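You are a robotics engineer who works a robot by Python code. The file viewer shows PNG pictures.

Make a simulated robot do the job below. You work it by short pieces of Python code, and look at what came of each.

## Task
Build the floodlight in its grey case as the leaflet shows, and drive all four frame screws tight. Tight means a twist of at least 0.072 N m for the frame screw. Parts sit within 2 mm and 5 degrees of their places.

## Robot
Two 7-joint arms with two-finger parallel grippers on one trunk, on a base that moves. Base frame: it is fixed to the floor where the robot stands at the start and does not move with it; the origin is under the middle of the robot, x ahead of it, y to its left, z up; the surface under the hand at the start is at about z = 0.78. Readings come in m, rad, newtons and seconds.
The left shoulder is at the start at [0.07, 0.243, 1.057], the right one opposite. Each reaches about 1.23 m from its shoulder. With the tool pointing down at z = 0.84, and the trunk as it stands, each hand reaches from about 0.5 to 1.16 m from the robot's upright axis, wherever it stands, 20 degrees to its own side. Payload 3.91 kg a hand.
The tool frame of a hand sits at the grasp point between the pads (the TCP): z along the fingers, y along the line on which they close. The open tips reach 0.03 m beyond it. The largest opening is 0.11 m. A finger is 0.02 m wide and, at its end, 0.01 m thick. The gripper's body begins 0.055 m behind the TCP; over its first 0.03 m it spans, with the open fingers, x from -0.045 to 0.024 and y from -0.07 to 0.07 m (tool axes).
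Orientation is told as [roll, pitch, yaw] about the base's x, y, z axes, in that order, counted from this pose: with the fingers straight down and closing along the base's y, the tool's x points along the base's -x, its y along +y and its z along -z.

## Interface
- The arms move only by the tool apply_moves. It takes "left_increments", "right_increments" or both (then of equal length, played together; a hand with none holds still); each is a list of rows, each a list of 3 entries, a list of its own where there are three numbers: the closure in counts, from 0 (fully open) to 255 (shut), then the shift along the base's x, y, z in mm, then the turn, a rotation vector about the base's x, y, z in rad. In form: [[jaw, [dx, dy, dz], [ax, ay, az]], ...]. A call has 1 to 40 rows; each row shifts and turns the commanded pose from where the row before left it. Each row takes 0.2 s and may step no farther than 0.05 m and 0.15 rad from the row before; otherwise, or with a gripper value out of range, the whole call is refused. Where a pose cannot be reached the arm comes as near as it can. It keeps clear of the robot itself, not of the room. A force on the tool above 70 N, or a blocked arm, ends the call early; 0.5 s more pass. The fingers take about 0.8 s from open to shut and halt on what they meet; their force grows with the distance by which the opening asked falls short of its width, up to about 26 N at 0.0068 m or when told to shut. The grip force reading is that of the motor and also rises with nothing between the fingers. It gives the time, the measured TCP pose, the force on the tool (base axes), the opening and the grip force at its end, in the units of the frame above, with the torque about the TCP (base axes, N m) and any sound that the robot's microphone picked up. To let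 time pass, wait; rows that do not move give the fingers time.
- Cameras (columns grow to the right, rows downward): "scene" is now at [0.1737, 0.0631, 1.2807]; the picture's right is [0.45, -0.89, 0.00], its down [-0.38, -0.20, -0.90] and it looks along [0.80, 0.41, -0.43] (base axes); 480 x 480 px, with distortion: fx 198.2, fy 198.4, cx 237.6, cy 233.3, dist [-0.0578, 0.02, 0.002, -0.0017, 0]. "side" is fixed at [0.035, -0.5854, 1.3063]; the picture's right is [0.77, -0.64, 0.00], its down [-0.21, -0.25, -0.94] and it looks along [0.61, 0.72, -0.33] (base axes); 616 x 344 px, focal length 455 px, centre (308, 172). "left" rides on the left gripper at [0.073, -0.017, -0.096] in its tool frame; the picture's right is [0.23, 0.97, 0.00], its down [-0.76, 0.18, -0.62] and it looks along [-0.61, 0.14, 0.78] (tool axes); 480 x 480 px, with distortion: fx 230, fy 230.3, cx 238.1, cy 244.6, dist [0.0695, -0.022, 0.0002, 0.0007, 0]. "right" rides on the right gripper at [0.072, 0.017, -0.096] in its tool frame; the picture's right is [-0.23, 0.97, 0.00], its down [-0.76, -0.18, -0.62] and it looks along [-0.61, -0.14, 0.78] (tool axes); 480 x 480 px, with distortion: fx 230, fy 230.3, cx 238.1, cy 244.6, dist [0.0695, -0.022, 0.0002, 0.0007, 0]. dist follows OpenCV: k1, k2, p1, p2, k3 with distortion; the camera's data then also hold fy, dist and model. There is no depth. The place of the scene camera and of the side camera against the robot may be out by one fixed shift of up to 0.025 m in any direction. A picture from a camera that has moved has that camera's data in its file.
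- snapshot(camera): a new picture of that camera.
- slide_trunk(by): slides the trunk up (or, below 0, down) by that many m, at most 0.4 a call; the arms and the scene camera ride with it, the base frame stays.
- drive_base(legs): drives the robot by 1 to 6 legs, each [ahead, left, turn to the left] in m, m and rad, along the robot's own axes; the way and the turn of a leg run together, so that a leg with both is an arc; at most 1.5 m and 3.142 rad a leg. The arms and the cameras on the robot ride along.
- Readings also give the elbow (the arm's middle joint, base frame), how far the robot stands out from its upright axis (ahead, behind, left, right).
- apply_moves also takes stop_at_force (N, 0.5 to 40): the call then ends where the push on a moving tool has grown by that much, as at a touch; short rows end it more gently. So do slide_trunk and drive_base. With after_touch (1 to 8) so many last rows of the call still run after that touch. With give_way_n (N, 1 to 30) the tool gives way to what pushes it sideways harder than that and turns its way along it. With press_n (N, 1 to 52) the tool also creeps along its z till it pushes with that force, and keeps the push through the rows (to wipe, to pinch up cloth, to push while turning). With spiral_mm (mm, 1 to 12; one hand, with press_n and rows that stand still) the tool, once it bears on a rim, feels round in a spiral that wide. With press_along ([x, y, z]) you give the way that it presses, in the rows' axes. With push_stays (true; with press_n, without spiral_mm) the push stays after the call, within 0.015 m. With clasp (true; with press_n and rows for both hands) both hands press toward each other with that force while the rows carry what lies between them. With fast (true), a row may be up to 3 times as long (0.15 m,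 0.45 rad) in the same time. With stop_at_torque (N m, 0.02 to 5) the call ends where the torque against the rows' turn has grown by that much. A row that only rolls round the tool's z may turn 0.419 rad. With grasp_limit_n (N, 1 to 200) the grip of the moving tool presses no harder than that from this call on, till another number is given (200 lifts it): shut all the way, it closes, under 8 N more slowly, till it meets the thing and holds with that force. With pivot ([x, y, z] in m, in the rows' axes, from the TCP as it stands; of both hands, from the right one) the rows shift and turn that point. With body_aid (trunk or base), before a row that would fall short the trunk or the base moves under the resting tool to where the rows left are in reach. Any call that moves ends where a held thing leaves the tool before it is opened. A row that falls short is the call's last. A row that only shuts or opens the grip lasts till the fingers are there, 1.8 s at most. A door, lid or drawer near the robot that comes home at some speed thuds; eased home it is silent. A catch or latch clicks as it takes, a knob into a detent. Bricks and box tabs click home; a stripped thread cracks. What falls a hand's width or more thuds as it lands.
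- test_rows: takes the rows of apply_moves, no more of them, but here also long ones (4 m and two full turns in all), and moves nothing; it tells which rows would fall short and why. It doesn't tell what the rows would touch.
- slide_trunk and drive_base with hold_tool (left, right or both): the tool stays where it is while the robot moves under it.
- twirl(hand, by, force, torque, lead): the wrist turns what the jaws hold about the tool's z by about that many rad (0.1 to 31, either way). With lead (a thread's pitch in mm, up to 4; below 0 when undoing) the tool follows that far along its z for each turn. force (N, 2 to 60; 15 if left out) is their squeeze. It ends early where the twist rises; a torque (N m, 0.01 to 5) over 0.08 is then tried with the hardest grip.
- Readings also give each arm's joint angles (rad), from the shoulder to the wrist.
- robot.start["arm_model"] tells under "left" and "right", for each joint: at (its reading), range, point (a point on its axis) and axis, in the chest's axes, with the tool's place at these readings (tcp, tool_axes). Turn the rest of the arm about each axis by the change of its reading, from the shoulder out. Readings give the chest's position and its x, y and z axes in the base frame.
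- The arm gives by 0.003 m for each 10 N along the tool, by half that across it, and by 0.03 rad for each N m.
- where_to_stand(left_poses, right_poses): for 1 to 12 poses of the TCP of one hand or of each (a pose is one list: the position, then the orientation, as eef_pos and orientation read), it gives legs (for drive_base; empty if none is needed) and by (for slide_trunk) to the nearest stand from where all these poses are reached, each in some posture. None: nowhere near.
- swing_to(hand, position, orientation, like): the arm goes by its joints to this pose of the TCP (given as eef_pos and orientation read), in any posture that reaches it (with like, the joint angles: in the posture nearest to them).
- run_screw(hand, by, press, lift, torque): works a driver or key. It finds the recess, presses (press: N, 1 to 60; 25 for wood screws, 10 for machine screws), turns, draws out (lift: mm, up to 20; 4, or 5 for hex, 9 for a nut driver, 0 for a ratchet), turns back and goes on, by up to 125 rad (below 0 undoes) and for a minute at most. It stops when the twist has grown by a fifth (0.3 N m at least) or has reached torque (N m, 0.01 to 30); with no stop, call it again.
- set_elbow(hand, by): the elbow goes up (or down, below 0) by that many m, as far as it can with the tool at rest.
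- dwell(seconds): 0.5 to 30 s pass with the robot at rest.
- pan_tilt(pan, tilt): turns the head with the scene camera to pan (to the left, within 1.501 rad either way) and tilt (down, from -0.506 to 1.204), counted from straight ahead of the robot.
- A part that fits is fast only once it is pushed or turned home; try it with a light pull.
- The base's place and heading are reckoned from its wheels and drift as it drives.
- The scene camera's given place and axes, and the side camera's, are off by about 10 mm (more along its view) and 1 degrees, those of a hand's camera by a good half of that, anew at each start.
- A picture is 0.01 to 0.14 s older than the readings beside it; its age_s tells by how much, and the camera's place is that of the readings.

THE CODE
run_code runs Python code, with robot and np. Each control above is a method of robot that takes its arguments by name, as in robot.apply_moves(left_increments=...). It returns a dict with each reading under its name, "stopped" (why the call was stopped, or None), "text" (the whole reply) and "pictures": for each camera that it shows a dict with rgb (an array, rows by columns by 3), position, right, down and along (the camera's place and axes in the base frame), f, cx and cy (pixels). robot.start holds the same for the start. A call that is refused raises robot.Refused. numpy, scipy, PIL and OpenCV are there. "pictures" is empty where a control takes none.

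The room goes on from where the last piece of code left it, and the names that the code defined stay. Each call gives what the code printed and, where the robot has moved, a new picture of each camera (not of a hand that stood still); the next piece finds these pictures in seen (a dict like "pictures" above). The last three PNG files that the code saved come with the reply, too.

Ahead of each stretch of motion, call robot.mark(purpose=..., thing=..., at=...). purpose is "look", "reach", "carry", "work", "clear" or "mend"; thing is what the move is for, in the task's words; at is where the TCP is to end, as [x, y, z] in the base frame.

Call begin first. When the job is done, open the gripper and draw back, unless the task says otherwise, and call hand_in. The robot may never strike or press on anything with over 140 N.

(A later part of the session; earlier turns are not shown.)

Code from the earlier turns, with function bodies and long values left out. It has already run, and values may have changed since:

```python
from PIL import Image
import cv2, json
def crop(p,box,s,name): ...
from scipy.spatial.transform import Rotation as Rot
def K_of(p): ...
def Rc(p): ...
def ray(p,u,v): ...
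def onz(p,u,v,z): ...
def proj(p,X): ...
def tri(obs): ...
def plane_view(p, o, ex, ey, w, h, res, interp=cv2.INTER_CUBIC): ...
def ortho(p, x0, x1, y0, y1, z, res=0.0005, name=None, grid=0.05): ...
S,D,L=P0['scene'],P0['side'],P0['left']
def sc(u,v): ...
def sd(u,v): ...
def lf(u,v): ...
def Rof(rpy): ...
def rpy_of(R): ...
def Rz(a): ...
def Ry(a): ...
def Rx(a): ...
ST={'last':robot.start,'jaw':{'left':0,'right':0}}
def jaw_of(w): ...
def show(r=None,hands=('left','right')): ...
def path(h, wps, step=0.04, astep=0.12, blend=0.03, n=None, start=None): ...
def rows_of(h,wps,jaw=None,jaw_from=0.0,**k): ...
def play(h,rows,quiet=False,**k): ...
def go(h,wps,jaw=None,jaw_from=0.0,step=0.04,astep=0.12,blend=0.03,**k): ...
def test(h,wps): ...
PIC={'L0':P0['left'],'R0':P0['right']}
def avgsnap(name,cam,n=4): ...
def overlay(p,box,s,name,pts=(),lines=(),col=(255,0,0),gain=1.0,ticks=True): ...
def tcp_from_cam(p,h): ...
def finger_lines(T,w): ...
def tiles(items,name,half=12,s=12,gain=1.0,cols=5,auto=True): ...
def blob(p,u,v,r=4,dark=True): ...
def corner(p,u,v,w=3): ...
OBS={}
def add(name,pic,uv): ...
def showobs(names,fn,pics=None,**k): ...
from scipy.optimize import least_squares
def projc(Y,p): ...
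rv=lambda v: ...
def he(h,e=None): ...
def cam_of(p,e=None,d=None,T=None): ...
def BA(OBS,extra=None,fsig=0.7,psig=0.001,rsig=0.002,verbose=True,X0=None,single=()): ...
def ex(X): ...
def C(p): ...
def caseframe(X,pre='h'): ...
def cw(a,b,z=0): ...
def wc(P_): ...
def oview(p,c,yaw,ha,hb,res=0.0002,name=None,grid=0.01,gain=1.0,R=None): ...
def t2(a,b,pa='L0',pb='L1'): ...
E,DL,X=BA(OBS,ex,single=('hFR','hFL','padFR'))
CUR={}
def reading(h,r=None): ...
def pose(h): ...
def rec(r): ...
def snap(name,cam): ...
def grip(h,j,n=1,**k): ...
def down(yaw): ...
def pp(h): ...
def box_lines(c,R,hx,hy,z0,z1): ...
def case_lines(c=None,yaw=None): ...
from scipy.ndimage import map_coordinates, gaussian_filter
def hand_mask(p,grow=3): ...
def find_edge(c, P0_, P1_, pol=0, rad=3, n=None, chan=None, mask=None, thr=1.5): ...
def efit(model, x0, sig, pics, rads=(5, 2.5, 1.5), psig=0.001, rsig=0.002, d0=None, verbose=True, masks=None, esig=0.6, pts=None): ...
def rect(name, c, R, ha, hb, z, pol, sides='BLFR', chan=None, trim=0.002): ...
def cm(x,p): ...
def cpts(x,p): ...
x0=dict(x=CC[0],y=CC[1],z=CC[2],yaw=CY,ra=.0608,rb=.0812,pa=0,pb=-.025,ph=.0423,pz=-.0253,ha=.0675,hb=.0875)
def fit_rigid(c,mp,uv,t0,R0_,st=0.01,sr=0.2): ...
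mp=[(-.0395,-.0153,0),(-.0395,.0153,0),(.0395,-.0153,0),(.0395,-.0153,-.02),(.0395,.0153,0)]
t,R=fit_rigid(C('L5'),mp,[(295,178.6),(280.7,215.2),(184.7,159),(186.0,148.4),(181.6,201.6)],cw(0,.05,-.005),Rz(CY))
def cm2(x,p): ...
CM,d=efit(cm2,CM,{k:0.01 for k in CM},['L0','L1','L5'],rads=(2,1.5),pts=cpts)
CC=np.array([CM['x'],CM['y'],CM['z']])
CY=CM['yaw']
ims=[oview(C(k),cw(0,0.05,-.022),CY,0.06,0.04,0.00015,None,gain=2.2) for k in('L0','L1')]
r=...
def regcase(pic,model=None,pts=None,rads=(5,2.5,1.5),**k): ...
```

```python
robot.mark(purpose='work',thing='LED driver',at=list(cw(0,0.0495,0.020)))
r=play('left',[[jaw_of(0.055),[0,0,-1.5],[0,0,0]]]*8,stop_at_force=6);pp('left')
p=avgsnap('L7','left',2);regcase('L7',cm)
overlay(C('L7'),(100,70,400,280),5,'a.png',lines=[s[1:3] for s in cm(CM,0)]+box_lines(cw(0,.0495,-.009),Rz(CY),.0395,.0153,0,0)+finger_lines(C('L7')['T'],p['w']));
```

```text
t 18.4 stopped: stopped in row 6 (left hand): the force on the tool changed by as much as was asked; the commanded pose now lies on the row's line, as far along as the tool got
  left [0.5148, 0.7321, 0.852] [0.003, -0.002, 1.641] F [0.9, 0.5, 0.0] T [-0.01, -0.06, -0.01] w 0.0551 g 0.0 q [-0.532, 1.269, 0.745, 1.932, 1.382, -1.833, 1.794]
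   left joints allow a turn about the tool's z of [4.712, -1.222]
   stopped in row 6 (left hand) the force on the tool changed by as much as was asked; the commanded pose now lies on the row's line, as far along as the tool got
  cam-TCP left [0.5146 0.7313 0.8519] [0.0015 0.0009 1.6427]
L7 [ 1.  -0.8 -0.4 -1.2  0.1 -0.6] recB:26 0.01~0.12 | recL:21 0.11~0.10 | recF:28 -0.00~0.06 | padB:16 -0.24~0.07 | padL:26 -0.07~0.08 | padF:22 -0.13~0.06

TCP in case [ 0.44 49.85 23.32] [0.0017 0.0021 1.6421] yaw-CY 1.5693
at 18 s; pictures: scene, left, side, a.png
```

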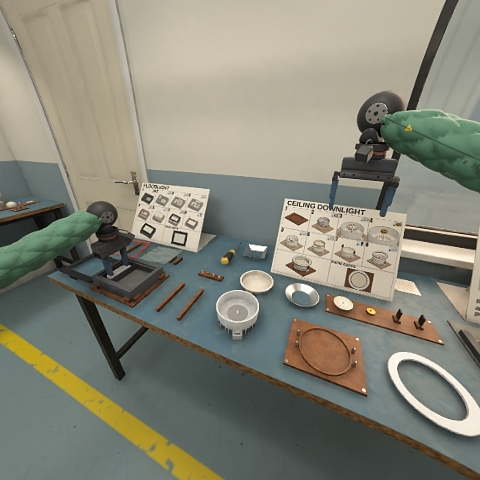

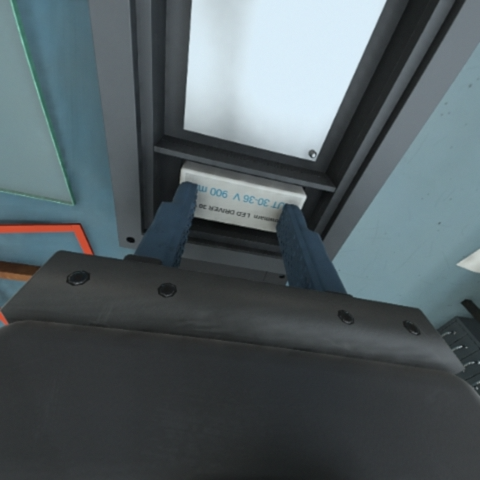

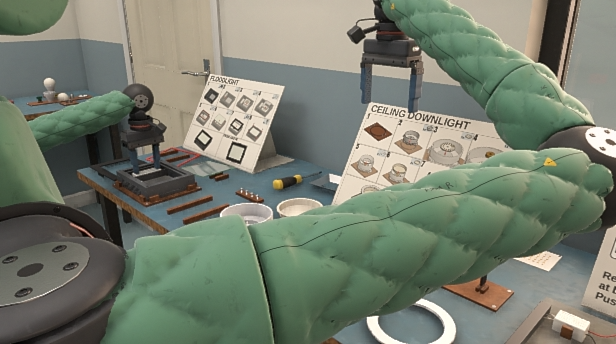

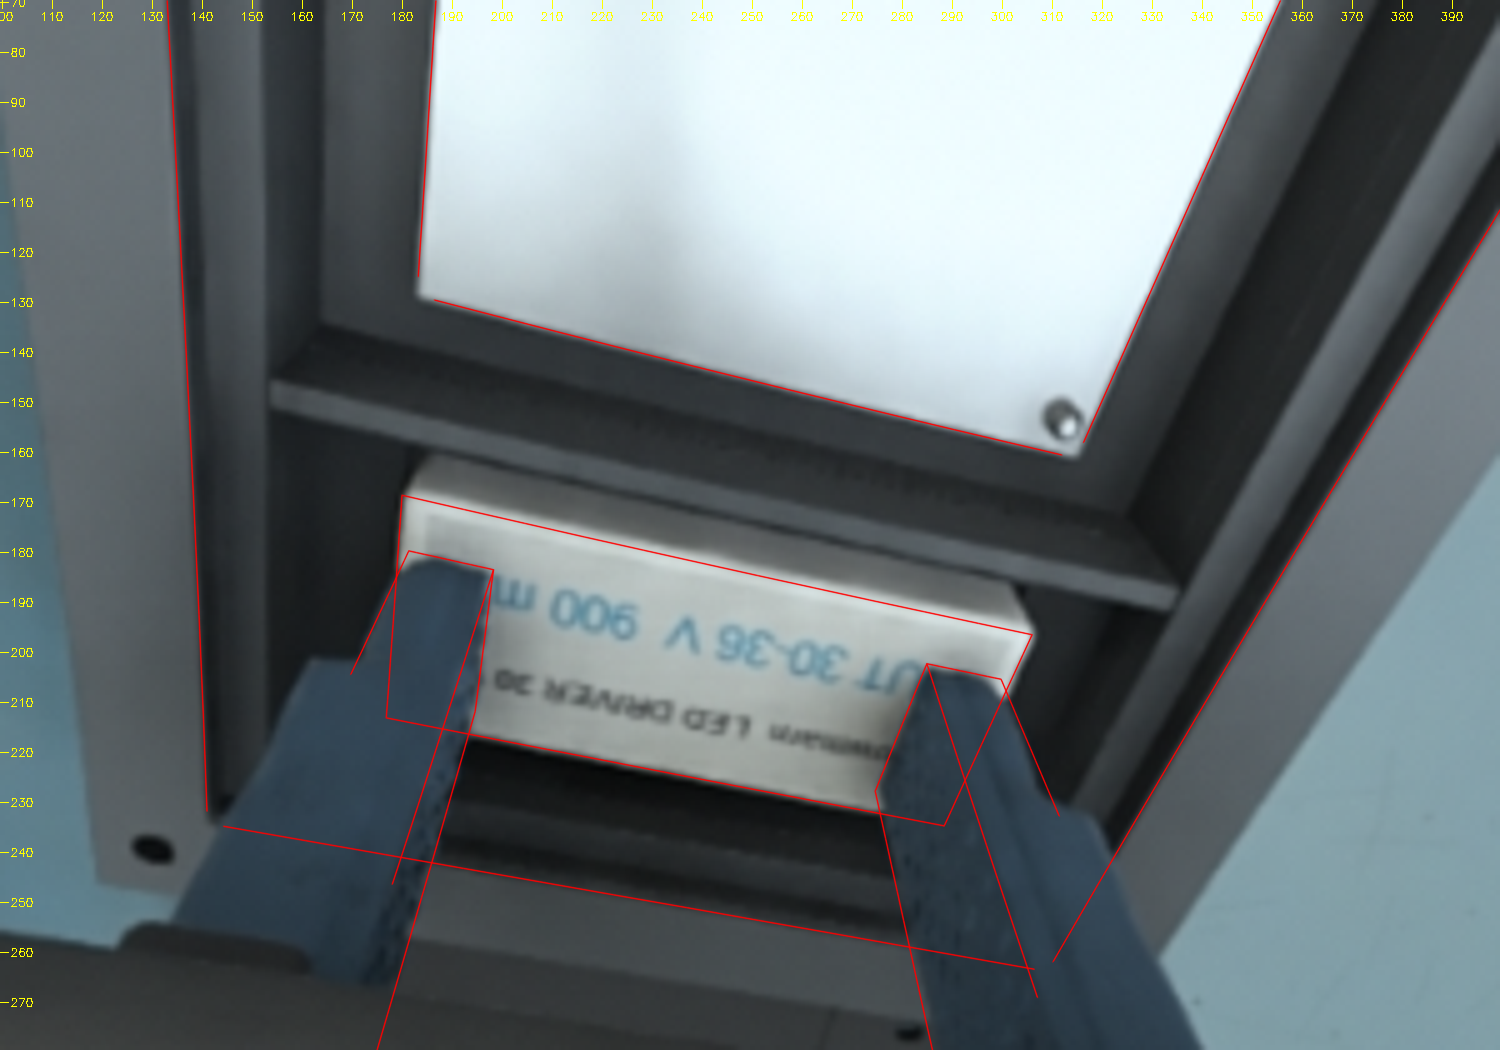

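```python
AM=robot.start['arm_model']
def fk(h,q,chest=None):
    m=AM[h];R=np.eye(3);t=np.zeros(3);pts=[];axs=[]
    for i in range(7):
        a=np.array(m['axis'][i]);a=a/np.linalg.norm(a);p=np.array(m['point'][i]);pts.append(R@p+t);axs.append(R@a)
        Ri=rv(a*(q[i]-m['at'][i]));t=t+R@(p-Ri@p);R=R@Ri
    cp,cR=chest or (np.array(ST['last']['chest position']),np.array(ST['last']['chest axes']).T)
    return cp+cR@(R@m['tcp']+t),cR@R@Rot.from_matrix(np.array(m['tool_axes']).T).as_matrix(),cp+np.array(pts)@cR.T,np.array(axs)@cR.T
for h in('left','right'):
    t,R,pts,_=fk(h,ST['last'][h+'_joint angles']);print(h,t,rpy_of(R),pts[3],reading(h)[0],ST['last'][h+'_elbow'])
def ik(h,q,t,R,chest=None,it=60):
    q=np.array(q,float);rg=np.array(AM[h]['range'])
    for k in range(it):
        p,Rr,pts,ax=fk(h,q,chest);e=np.r_[t-p,0.3*Rot.from_matrix(R@Rr.T).as_rotvec()]
        if np.linalg.norm(e)<2e-4: break
        J=np.vstack([np.cross(ax,p-pts).T,0.3*ax.T]);W=np.ones(7)
        for _ in range(2):
            dq=W*((J*W).T@np.linalg.solve((J*W)@(J*W).T+1e-4*np.eye(6),e));W=W*~(((q<=rg[:,0]+1e-6)&(dq<0))|((q>=rg[:,1]-1e-6)&(dq>0)))
        q=np.clip(q+dq*min(1,0.2/np.abs(dq).max()),rg[:,0],rg[:,1])
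    return q,np.linalg.norm(e),pts
def sim(h,wps,q=None,chest=None,start=None):
    q=ST['last'][h+'_joint angles'] if q is None else q;st=start or fk(h,q,chest)[:2]
    for w in wps:
        Pp,RR=path(h,[w],start=st);worst=0
        for t,R in zip(Pp,RR): q,e,pts=ik(h,q,t,R,chest);worst=max(worst,e)
        st=(Pp[-1],RR[-1]);print(h,np.round(Pp[-1],3),'q',q.round(2),'err %.3f/%.3f'%(e,worst),'elbow',pts[3].round(2),'wrist',pts[5].round(2))
    return q
print('other table',onz(S,58,205,0.78),onz(S,0,218,0.78),onz(D,110,103,0.78),onz(D,24,116,0.78))
c=cam_of('R0')
for uv in[(159.5,186.5),(384,116),(80,210.5),(93.5,194.5),(157,252)]: print(uv,onz(c,*uv,0.782))
ortho(c,0.7,1.1,-0.45,0.45,0.78,0.0007,'a.png',0.05)
# downlight leaflet top corners and the third leaflet
print(tri([(S,283,198),(D,369,102)]))
crop(S,(260,180,480,330),6,'b.png')
q=sim('right',[([0.85,-0.24,1.05],down(-1.5)),([0.96,-0.24,1.0],down(-3)),([0.96,-0.24,0.81],down(-4.64))])
qf=np.array(ST['last']['right_joint angles']);qf[4]+=np.pi;qf[5]*=-1;qf[6]+=np.pi
q=sim('right',[([0.85,-0.24,1.05],down(1)),([0.96,-0.24,1.0],down(1.64)),([0.96,-0.24,0.81],down(1.64))],q=qf)
```

```text
left [0.5086 0.7296 0.8589] [-0.0054 -0.0054  1.6408] [0.0245 0.7671 0.9239] [0.5148 0.7321 0.852 ] [0.0275, 0.7661, 0.9227]
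right [0.7466 0.0112 1.1334] [ 0.0015 -0.0052  0.0014] [ 0.5822 -0.4117  1.1108] [0.7553 0.0148 1.1271] [0.5816, -0.414, 1.1128]
other table [0.913  2.2103 0.78  ] [0.558  2.2177 0.78  ] [0.8833 2.2968 0.78  ] [0.4122 2.2162 0.78  ]
(159.5, 186.5) [ 0.8544 -0.1757  0.782 ]
(384, 116) [0.8235 0.2443 0.782 ]
(80, 210.5) [ 0.8706 -0.3664  0.782 ]
(93.5, 194.5) [ 0.8428 -0.3155  0.782 ]
(157, 252) [ 1.0166 -0.2582  0.782 ]
(array([0.9562, 0.2532, 1.0691]), [array([ 0.2, -1. ]), array([-0.3,  1.4])])
right [ 0.85 -0.24  1.05] q [ 1.56  0.7  -1.21  1.53 -1.59  1.93 -0.81] err 0.000/0.000 elbow [ 0.51 -0.56  1.07] wrist [ 0.85 -0.24  1.24]
right [ 0.96 -0.24  1.  ] q [ 1.54  0.55 -1.23  1.2  -1.72  1.86  0.49] err 0.000/0.000 elbow [ 0.55 -0.49  1.05] wrist [ 0.96 -0.24  1.19]
right [ 0.96 -0.24  0.81] q [ 1.31  0.56 -1.2   1.23 -1.86  1.7   2.12] err 0.000/0.000 elbow [ 0.53 -0.5   0.94] wrist [ 0.96 -0.24  1.  ]
right [ 0.85 -0.24  1.05] q [ 1.54  0.69 -1.17  1.53  1.53 -1.95 -0.17] err 0.000/0.000 elbow [ 0.51 -0.56  1.06] wrist [ 0.85 -0.24  1.24]
right [ 0.96 -0.24  1.  ] q [ 1.54  0.55 -1.24  1.2   1.43 -1.86 -1.01] err 0.000/0.000 elbow [ 0.55 -0.49  1.05] wrist [ 0.96 -0.24  1.19]
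right [ 0.96 -0.24  0.81] q [ 1.36  0.57 -1.3   1.23  1.35 -1.66 -1.01] err 0.000/0.000 elbow [ 0.54 -0.5   0.97] wrist [ 0.96 -0.24  1.  ]
at 18 s; pictures: a.png, b.png
```

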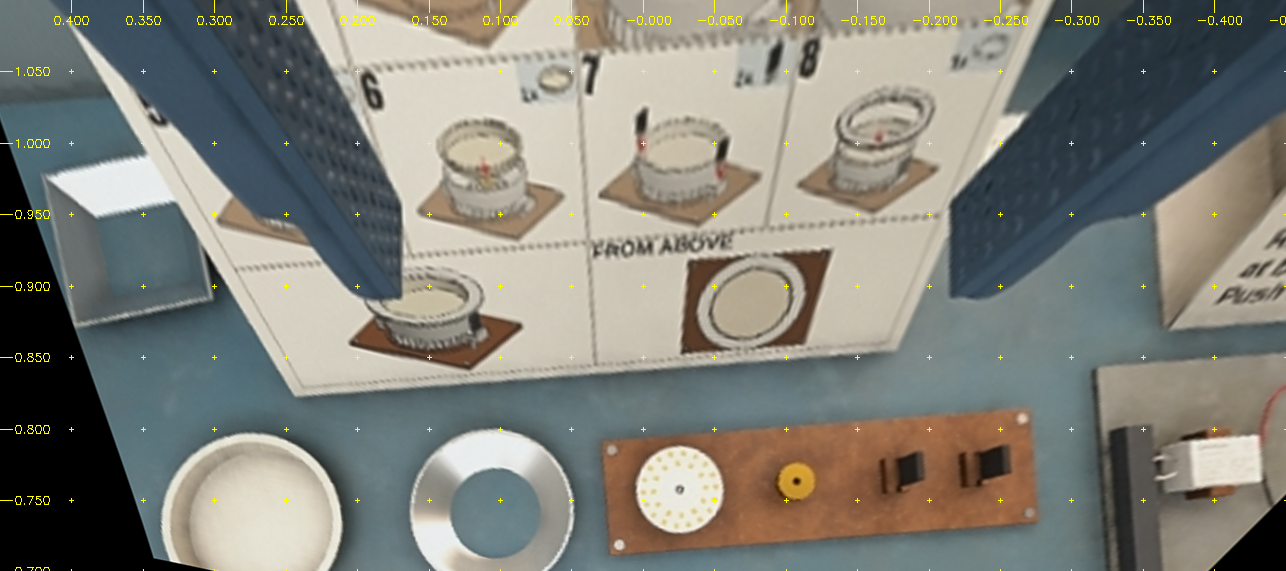

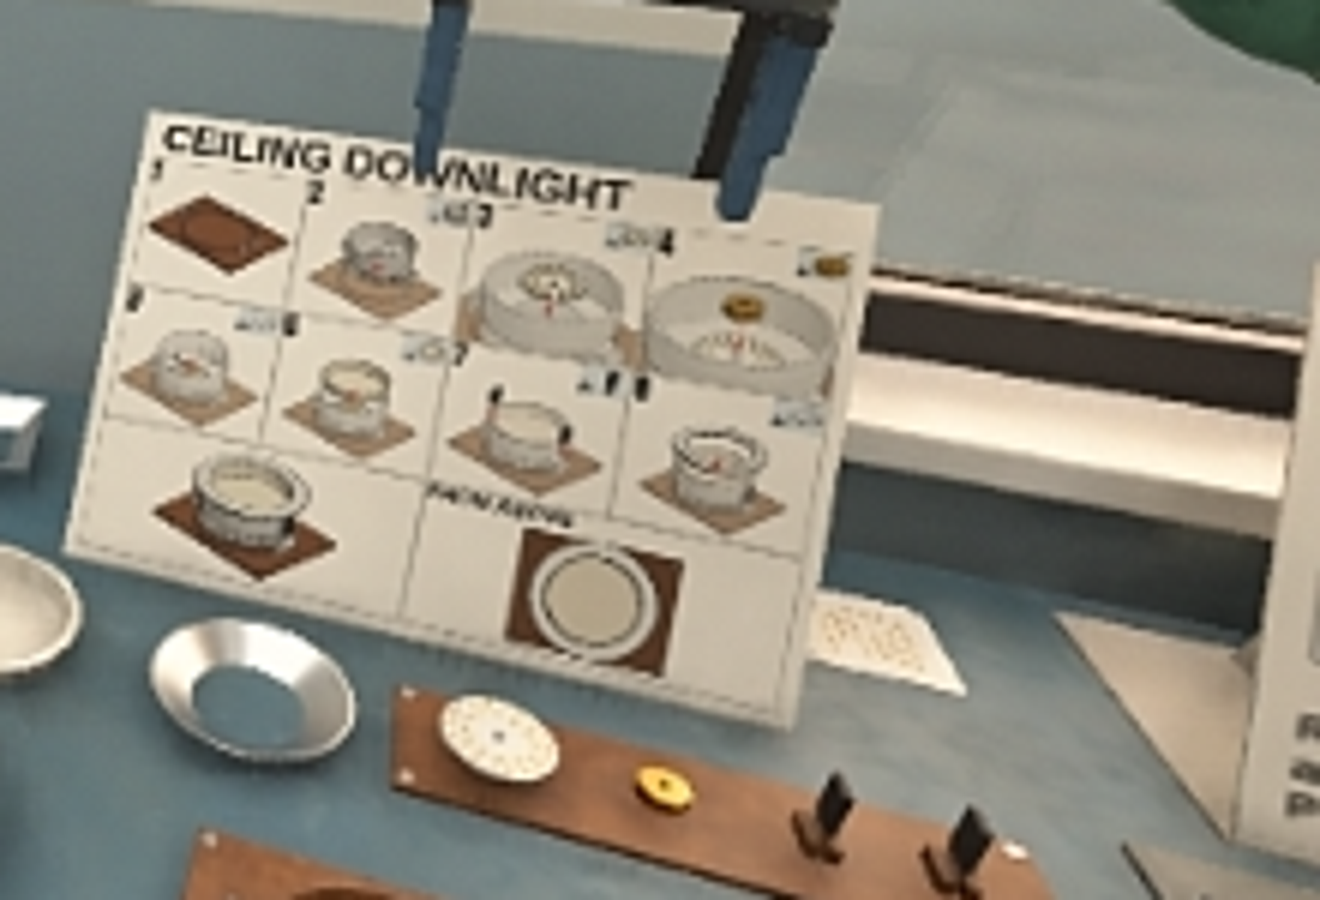

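```python
def onplane(p,u,v,o,n):
    r=ray(p,u,v);c=np.array(p['position']);return c+r*np.dot(np.array(o)-c,n)/np.dot(r,n)
# calibrate scene and side cameras against known points
def fitcam(p,P3,uv):
    def mk(x):
        q=dict(p);R=rv(x[3:])@Rc(p);q.update(position=p['position']+x[:3],right=R[:,0],down=R[:,1],along=R[:,2]);return q
    s=least_squares(lambda x:np.r_[(proj(mk(x),P3)-uv).ravel()/0.6,x[:3]/0.02,x[3:]/0.02],np.zeros(6),x_scale=1e-3,loss='soft_l1');print(s.x,(s.fun[:-6]*.6).round(1));return mk(s.x),s.x
Pw=[cw(-.075,-.095),cw(.075,-.095),cw(-.075,.095),X['lfBR'],X['dFRt'],X['s1'],X['s4']]
S2,dS=fitcam(S,Pw+[[0.8544,-0.1757,0.782],[0.8235,0.2443,0.782],[0.8706,-0.3664,0.782]],[sc(452,613)[1:],sc(613,490)[1:],sc(266,530)[1:],sc(785,410)[1:],sc(805,463)[1:],sc(897,529)[1:],sc(814,504)[1:],(260+792/6-.5,180+728/6-.5),(260+64/6-.5,180+551/6-.5),(260+1232/6-.5,180+840/6-.5)])
TL,TR=cam_of('L0')['T'],cam_of('R0')['T']
D2,dD=fitcam(D,Pw+[TL[0]+TL[1]@[0,-.06,.03],TL[0]+TL[1]@[0,.06,.03],TR[0]+TR[1]@[0,-.06,.03]],[sd(385,640)[1:],sd(622,570)[1:],sd(233,555)[1:],sd(915,560)[1:],sd(872,608)[1:],sd(936,677)[1:],sd(857,642)[1:],(125.3,121.5),(110,113.3),(416.5,113)])
def tool_grid(T,axis=0):
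    o=[]
    for z in(-.055,-.085,-.115,-.15):
        for x in(-.07,-.05,-.03,0,.03,.05,.07,.1): v=np.array([0,0,z]);v[axis]=x;o.append(T[0]+T[1]@v)
    return o
def withrgb(c,p): q=dict(c);q['rgb']=p['rgb'];return q
T=pose('left')
ims=[overlay(withrgb(D2,seen['side']),(100,65,190,175),7,None,lines=box_lines(T[0]+T[1]@[-.0105,0,0],T[1],.0345,.07,-.055,-.115),pts=tool_grid(T),gain=1.5),
     overlay(D2,(55,10,145,120),7,None,lines=box_lines(TL[0]+TL[1]@[-.0105,0,0],TL[1],.0345,.07,-.055,-.115),pts=tool_grid(TL),gain=1.5)]
Image.fromarray(np.hstack(ims)).save('a.png')
ims=[overlay(S2,(20,120,130,255),6,None,lines=box_lines(TL[0]+TL[1]@[-.0105,0,0],TL[1],.0345,.07,-.055,-.115),pts=tool_grid(TL),gain=1.5),
     overlay(S2,(310,85,420,220),6,None,lines=box_lines(TR[0]+TR[1]@[-.0105,0,0],TR[1],.0345,.07,-.055,-.115),pts=tool_grid(TR,1),gain=1.5)]
Image.fromarray(np.hstack(ims)).save('b.png')
n=Rz(CY)[:,1]
print('third leaflet edge',onplane(S2,479.5,224,[0.8706,-0.3664,0.782],n),'downlight TR',onplane(S2,406,214,[0.8544,-0.1757,0.782],n))
print('board',[onz(S2,320+u/6-.5,230+v/6-.5,0.782) for u,v in((605,392),(560,310))],[onz(D2,430+u/6-.5,200+v/6-.5,0.782) for u,v in[(710,428),(793,338),(505,350)]])
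```

```text
[ 0.0164 -0.0017 -0.0135 -0.0072  0.0075  0.0132] [ 0.1 -0.1  0.9 -1.  -0.6  0.8  0.3  0.3  0.2  0.2 -0.4 -0.3  0.   0.  -0.3  0.3 -0.  -0.2  0.1 -0.1]
[ 0.0122  0.028  -0.0074 -0.0167  0.0141 -0.011 ] [-1.2  0.2  0.4  0.1 -0.9 -0.4 -0.4  0.3  1.5 -0.8  0.6  0.3  0.6  0.2  1.4  0.1 -0.3 -0.4 -0.8 -0.1]
third leaflet edge [ 1.0213 -0.3554  1.0382] downlight TR [ 1.0066 -0.1646  1.041 ]
board [array([ 0.9381, -0.2749,  0.782 ]), array([ 1.0176, -0.2697,  0.782 ])] [array([ 0.9383, -0.2715,  0.782 ]), array([ 1.0207, -0.2655,  0.782 ]), array([ 0.9341, -0.2019,  0.782 ])]
at 18 s; pictures: a.png, b.png
```

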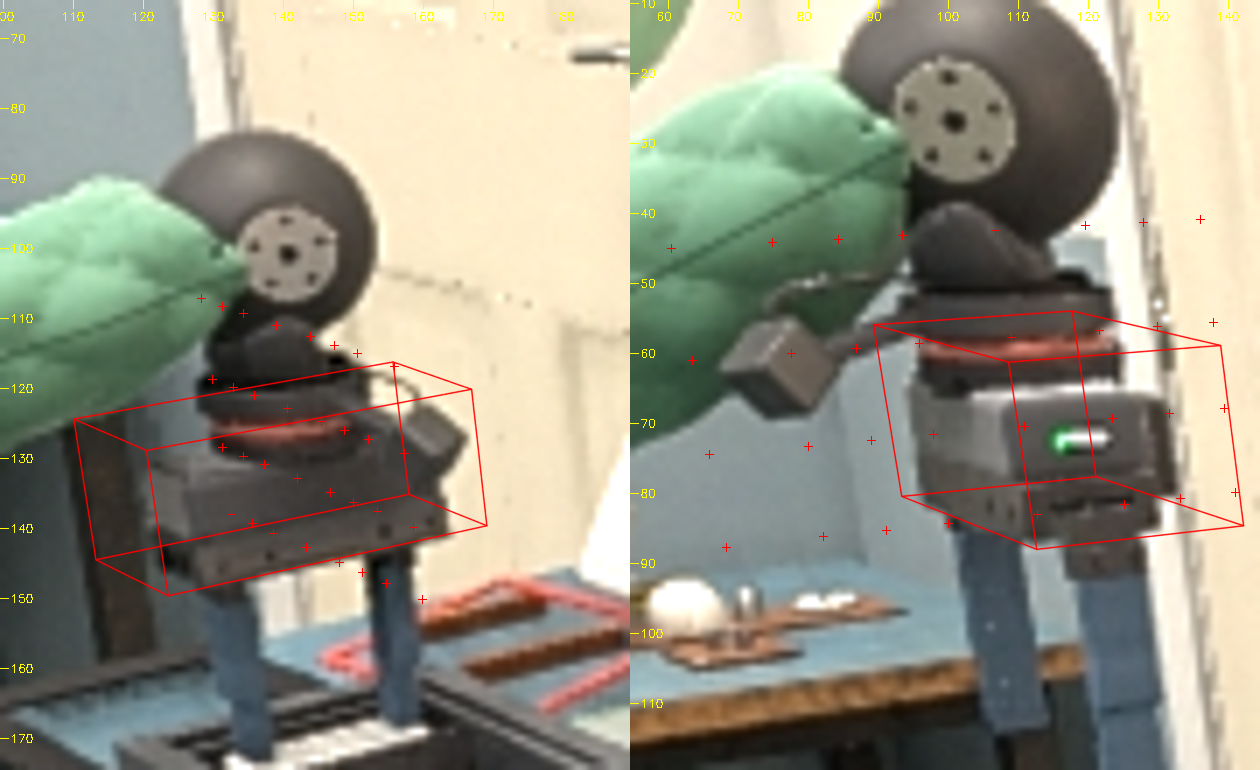

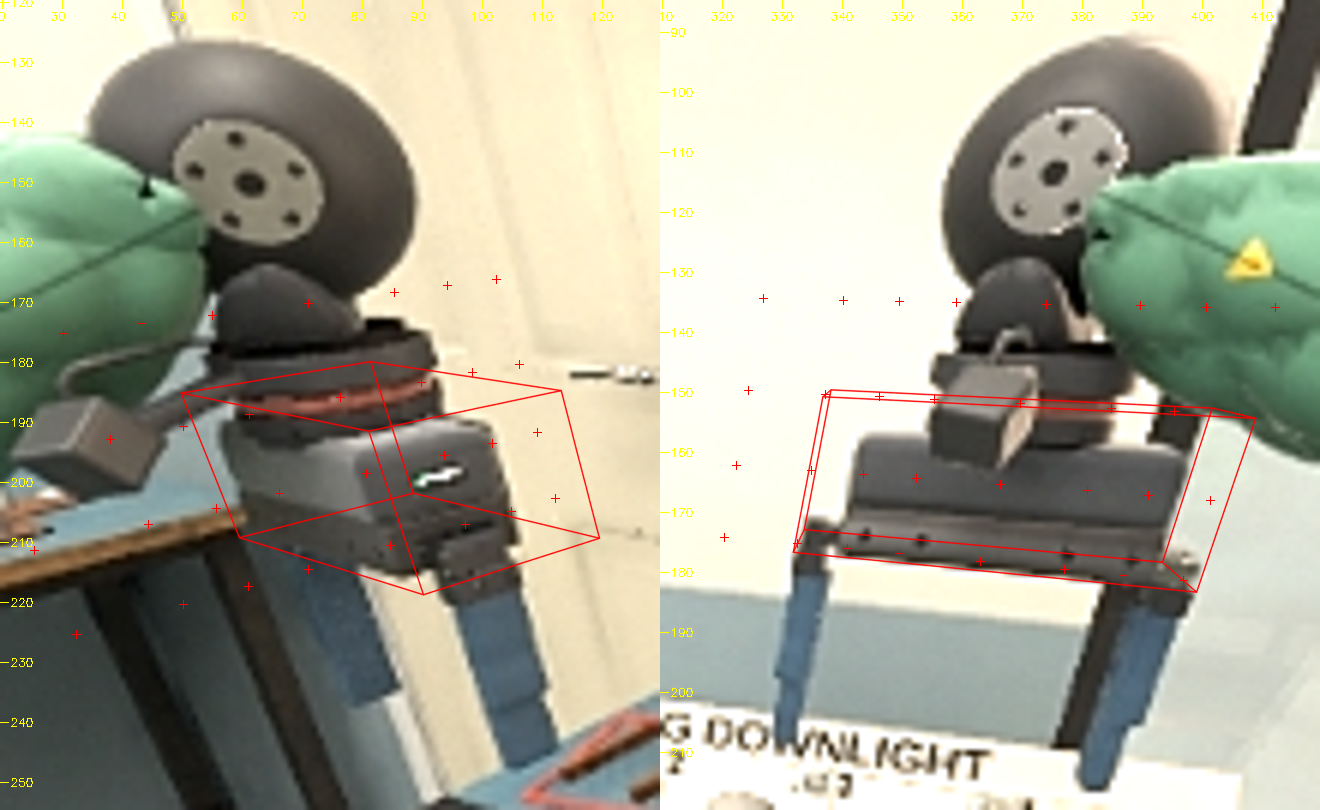

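```python
def go2(wl,wr,jl=None,jr=None,step=0.04,astep=0.13,blend=0.03,jf=0.0,**k):
    n=max(len(rows_of('left',wl,step=step,astep=astep)),len(rows_of('right',wr,step=step,astep=astep)))
    a=rows_of('left',wl,jl,jf,step=step,astep=astep,blend=blend,n=n);b=rows_of('right',wr,jr,jf,step=step,astep=astep,blend=blend,n=n)
    return play2(a,b,**k)
def play2(a,b,quiet=False,**k):
    for i in range(0,len(a),40):
        r=rec(robot.apply_moves(left_increments=a[i:i+40],right_increments=b[i:i+40],**k));ST['jaw'].update(left=a[i:i+40][-1][0],right=b[i:i+40][-1][0])
        if r['stopped']: break
    if not quiet: show(r)
    return r
robot.mark(purpose='reach',thing='LED board',at=[0.976,-0.24,0.811])
r=go2([(cw(0,.0495,0.085),None),([0.665,0.88,0.95],down(1.82))],[([0.88,-0.25,1.07],down(-0.7))])
p=avgsnap('R1','right',2);avgsnap('L8','left',3)
overlay(p,(0,0,480,310),3.2,'a.png');overlay(PIC['L8'],(0,0,480,310),3.2,'b.png')
ortho(C('R1'),0.8,1.15,-0.45,-0.05,0.782,0.0004,'c.png',0.05);
```

```text
t 21.4 stopped: None
  left [0.6659, 0.8819, 0.9482] [0.0, -0.004, 1.824] F [0.2, -0.8, -0.5] T [0.02, -0.02, 0.01] w 0.0549 g 0.1 q [-0.607, 1.766, 0.574, 1.316, 1.731, -1.562, 1.679]
  right [0.8774, -0.251, 1.0714] [0.0, -0.002, -0.7] F [-0.8, -0.1, 0.0] T [0.0, -0.01, 0.01] w 0.11 g 0.0 q [1.834, 0.714, -1.574, 1.464, -1.393, 1.751, -1.676]
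   left joints allow a turn about the tool's z of [4.538, -1.222]
   right joints allow a turn about the tool's z of [4.712, -1.222]
at 21 s; pictures: scene, right, left, side, a.png, b.png, c.png
```

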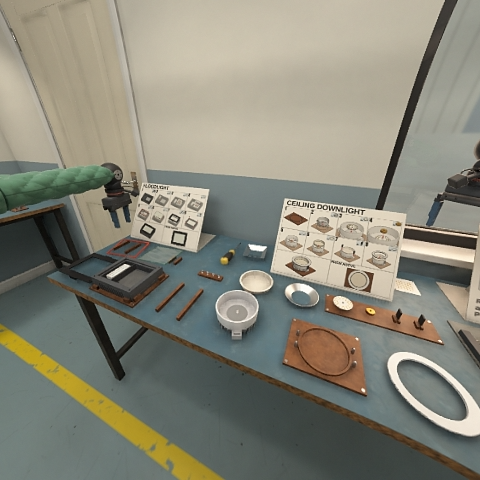

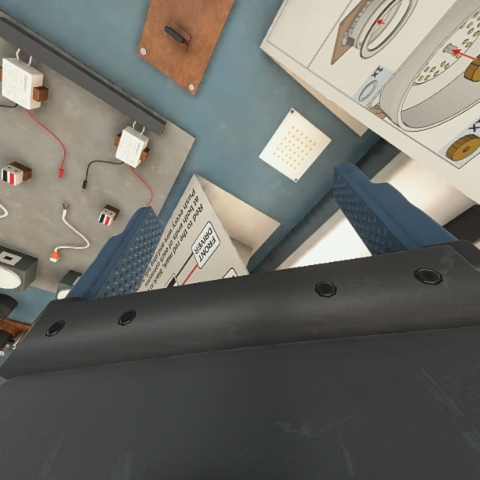

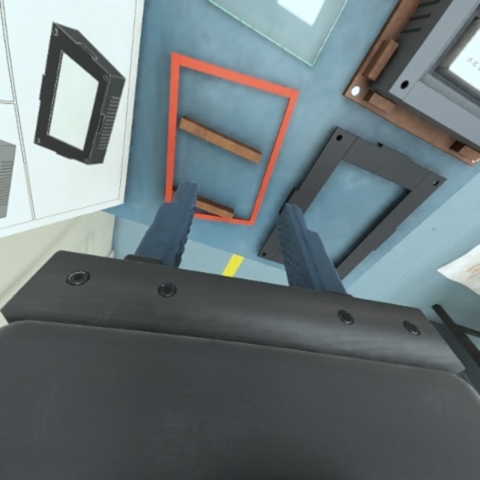

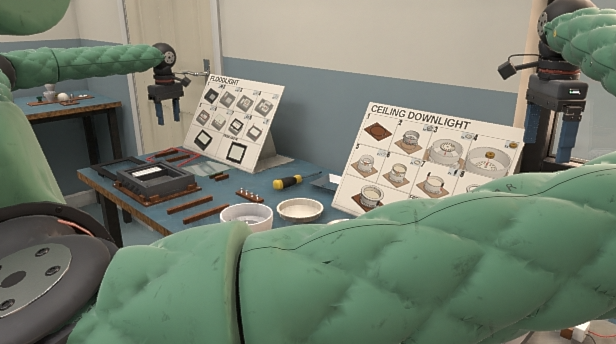

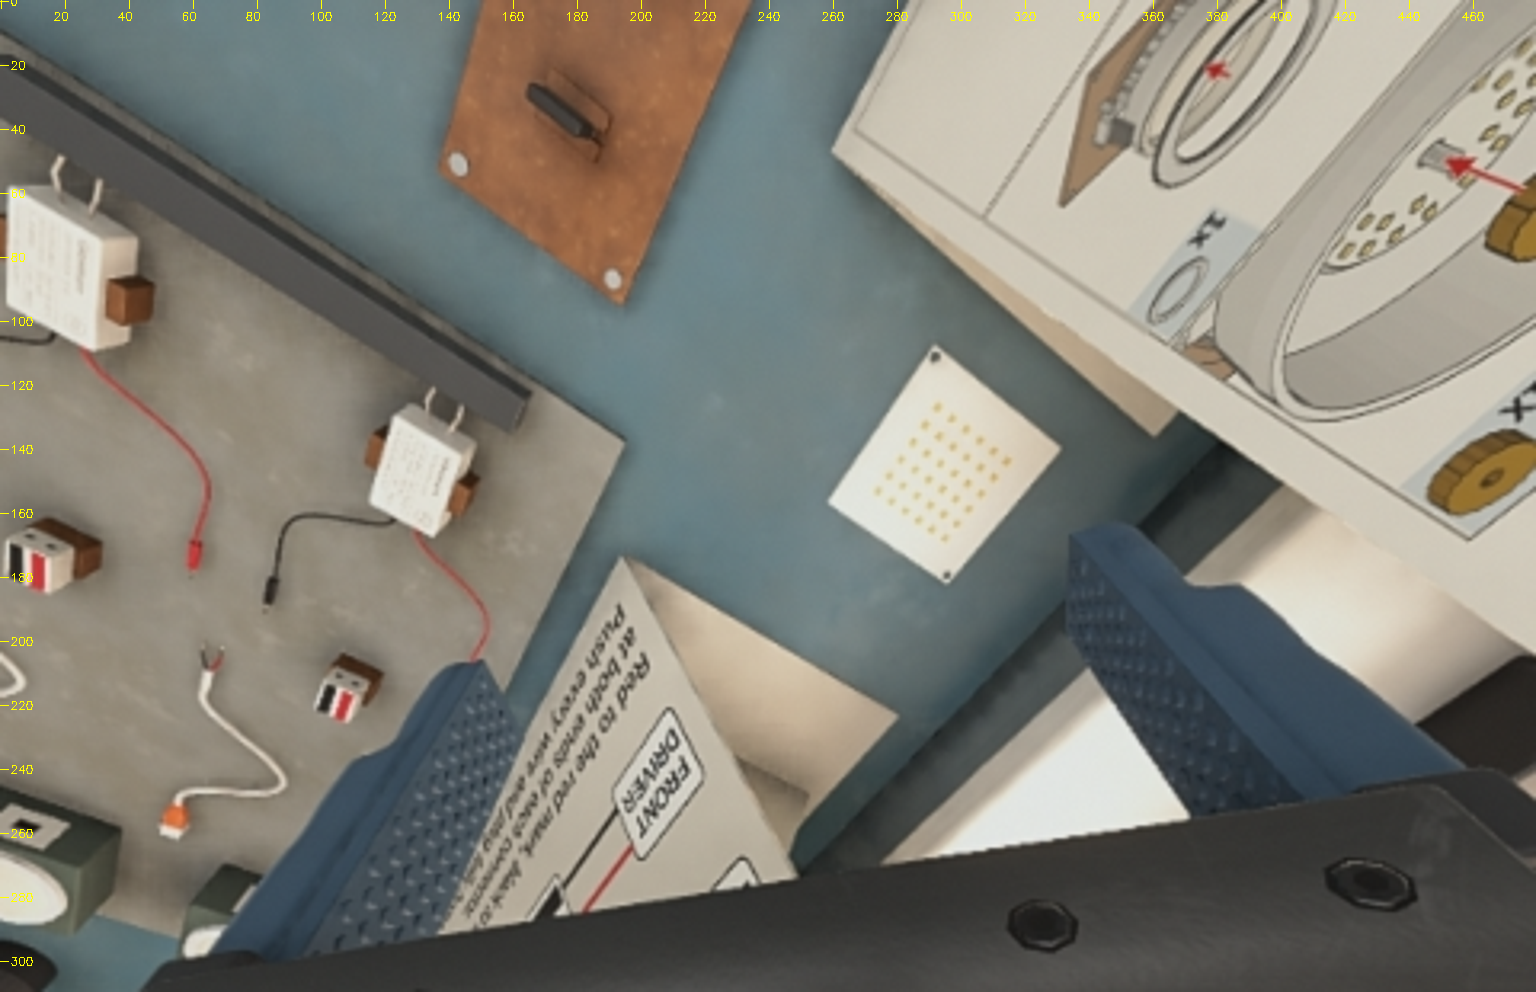

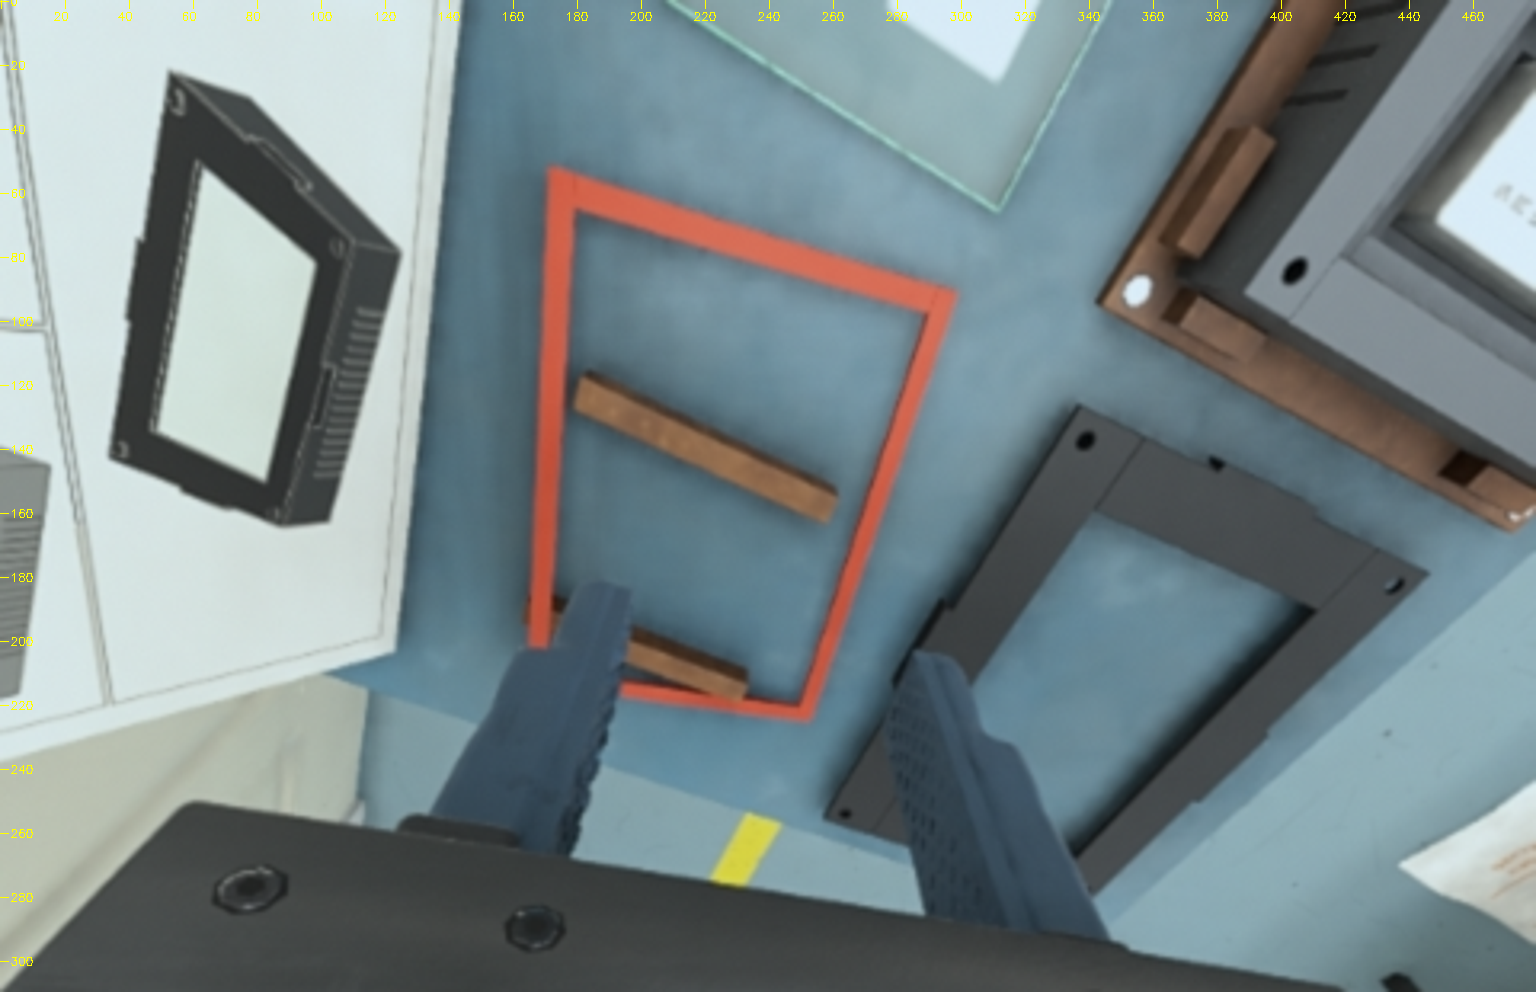

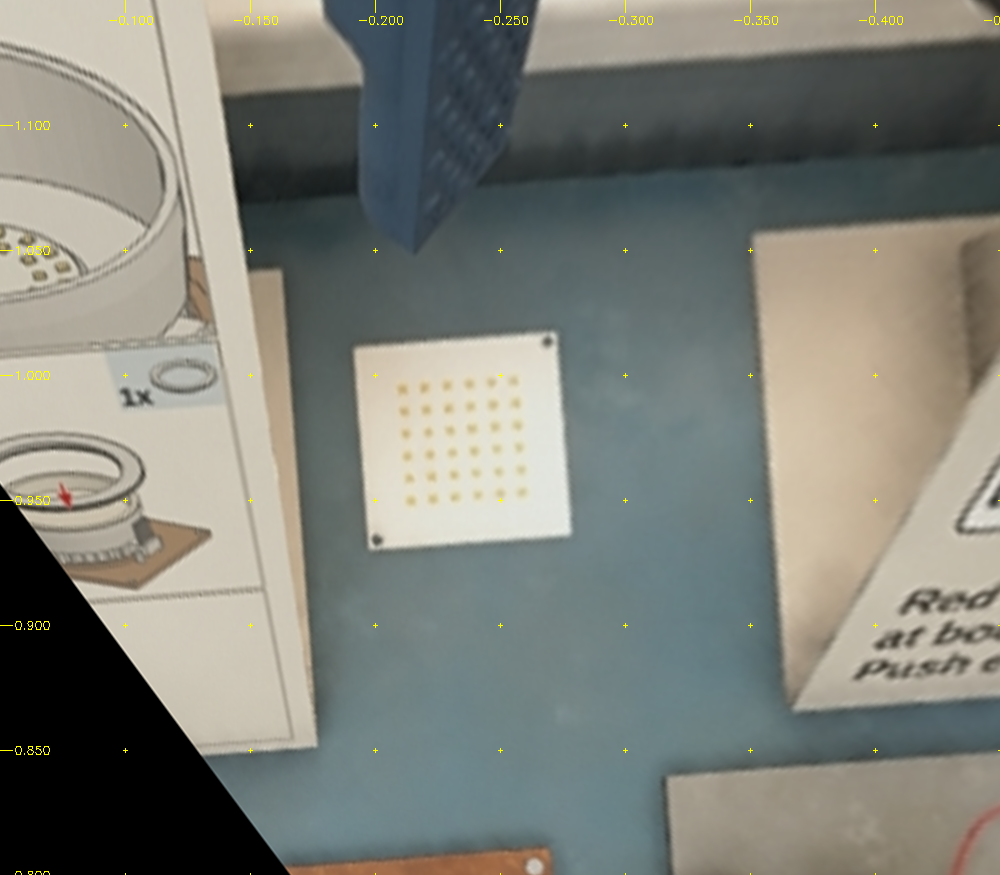

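```python
av=Rz(CY)[:,0]
def line2d(obs):
    A=[];b=[]
    for p,u,v in obs:
        r=ray(p,u,v);o=p['position'];n=np.array([r[2],-r@av]);n/=np.linalg.norm(n);A.append(n);b.append(n@[o@av,o[2]])
    return np.linalg.lstsq(np.array(A),np.array(b),rcond=None)[0]
B0=np.array([0.974,-0.235,0.783]);print('board a',B0@av)
overlay(withrgb(S2,seen['scene']),(390,200,480,320),8,'a.png')
print('sill bottom',line2d([(S2,426.2,260.5),(C('R1'),275,268)]),'top',line2d([(S2,426.2,253),(C('R1'),291,266)]),'table back',line2d([(S2,426.2,276.5),(C('R1'),300,217)]))
wps=[([0.88,-0.25,1.06],down(-2.2)),([0.88,-0.25,1.02],down(-3.7)),([0.89,-0.248,0.97],down(-4.64)),([0.974,-0.239,0.87],None)]
test('right',wps);q=sim('right',wps)
```

```text
board a 0.9543267467125593
sill bottom [1.0449 0.8553] top [1.0407 0.8882] table back [1.05   0.7833]
every row is in reach
right [ 0.88 -0.25  1.06] q [ 1.86  0.69 -1.66  1.44 -1.36  1.7  -0.19] err 0.000/0.000 elbow [ 0.49 -0.56  1.18] wrist [ 0.88 -0.25  1.25]
right [ 0.88 -0.25  1.02] q [ 1.88  0.7  -1.76  1.46 -1.34  1.61  1.31] err 0.000/0.000 elbow [ 0.49 -0.56  1.18] wrist [ 0.88 -0.25  1.21]
right [ 0.89  -0.248  0.97 ] q [ 1.87  0.68 -1.84  1.46 -1.34  1.52  2.24] err 0.000/0.000 elbow [ 0.5  -0.56  1.18] wrist [ 0.89 -0.25  1.16]
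right [ 0.974 -0.239  0.87 ] q [ 1.73  0.54 -1.86  1.19 -1.37  1.43  2.11] err 0.000/0.000 elbow [ 0.55 -0.49  1.12] wrist [ 0.97 -0.24  1.06]
at 21 s; pictures: scene, side, a.png
```

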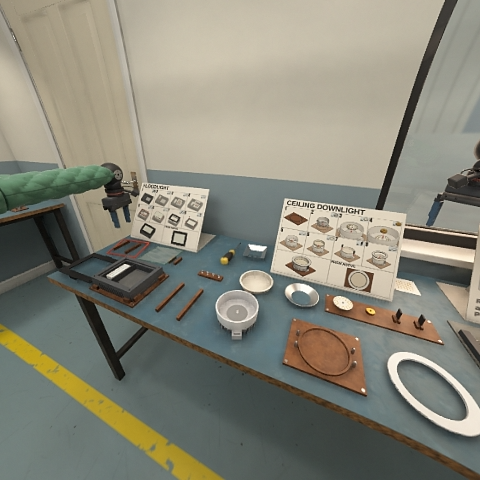

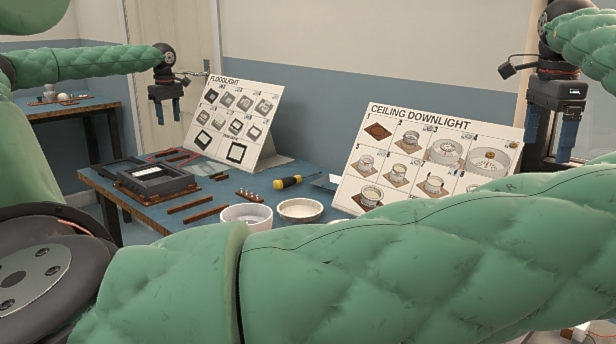

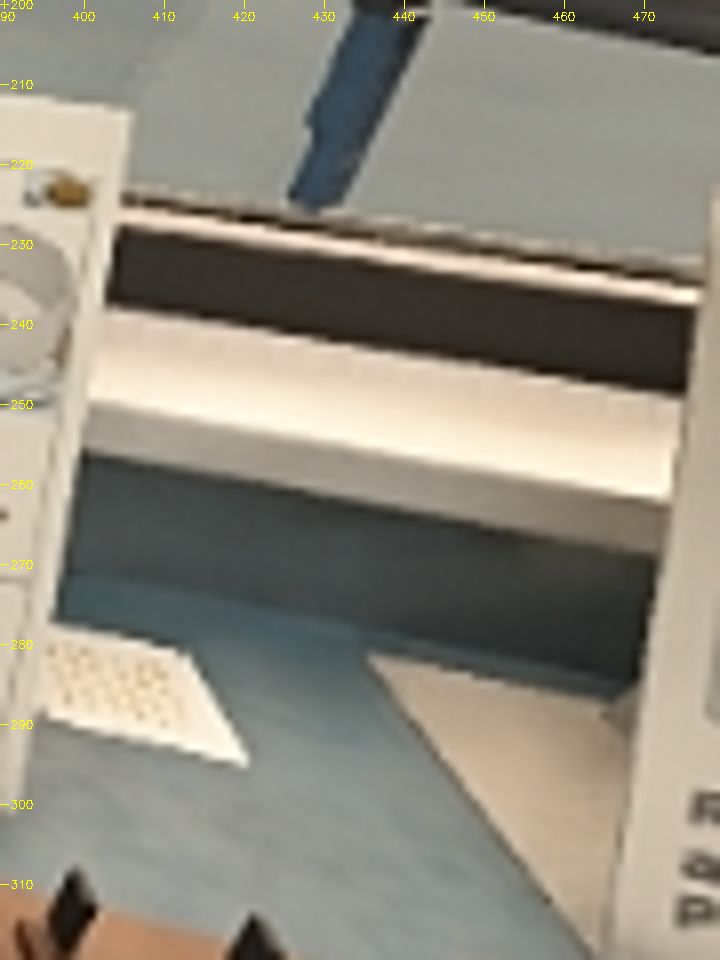

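```python
wps=[([0.875,-0.25,1.055],down(-2.2)),([0.875,-0.25,1.02],down(-3.7)),([0.885,-0.247,0.97],down(-4.64)),([0.974,-0.239,0.885],None),([0.974,-0.239,0.85],None)]
r=go('right',wps,jaw=jaw_of(0.098),astep=0.145,step=0.03);pp('right')
p=avgsnap('R2','right',3)
overlay(p,(0,0,480,310),3.2,'a.png');
```

```text
t 29.0 stopped: None
  right [0.9727, -0.2403, 0.851] [0.003, -0.001, 1.644] F [0.0, -0.2, 0.0] T [0.02, 0.01, 0.01] w 0.0979 g 0.0 q [1.721, 0.569, -1.859, 1.227, -1.381, 1.412, 2.122]
   right joints allow a turn about the tool's z of [0.873, -5.061]
  cam-TCP right [ 0.9732 -0.2397  0.8499] [ 0.0018 -0.0014  1.6445]
at 29 s; pictures: scene, right, side, a.png
```

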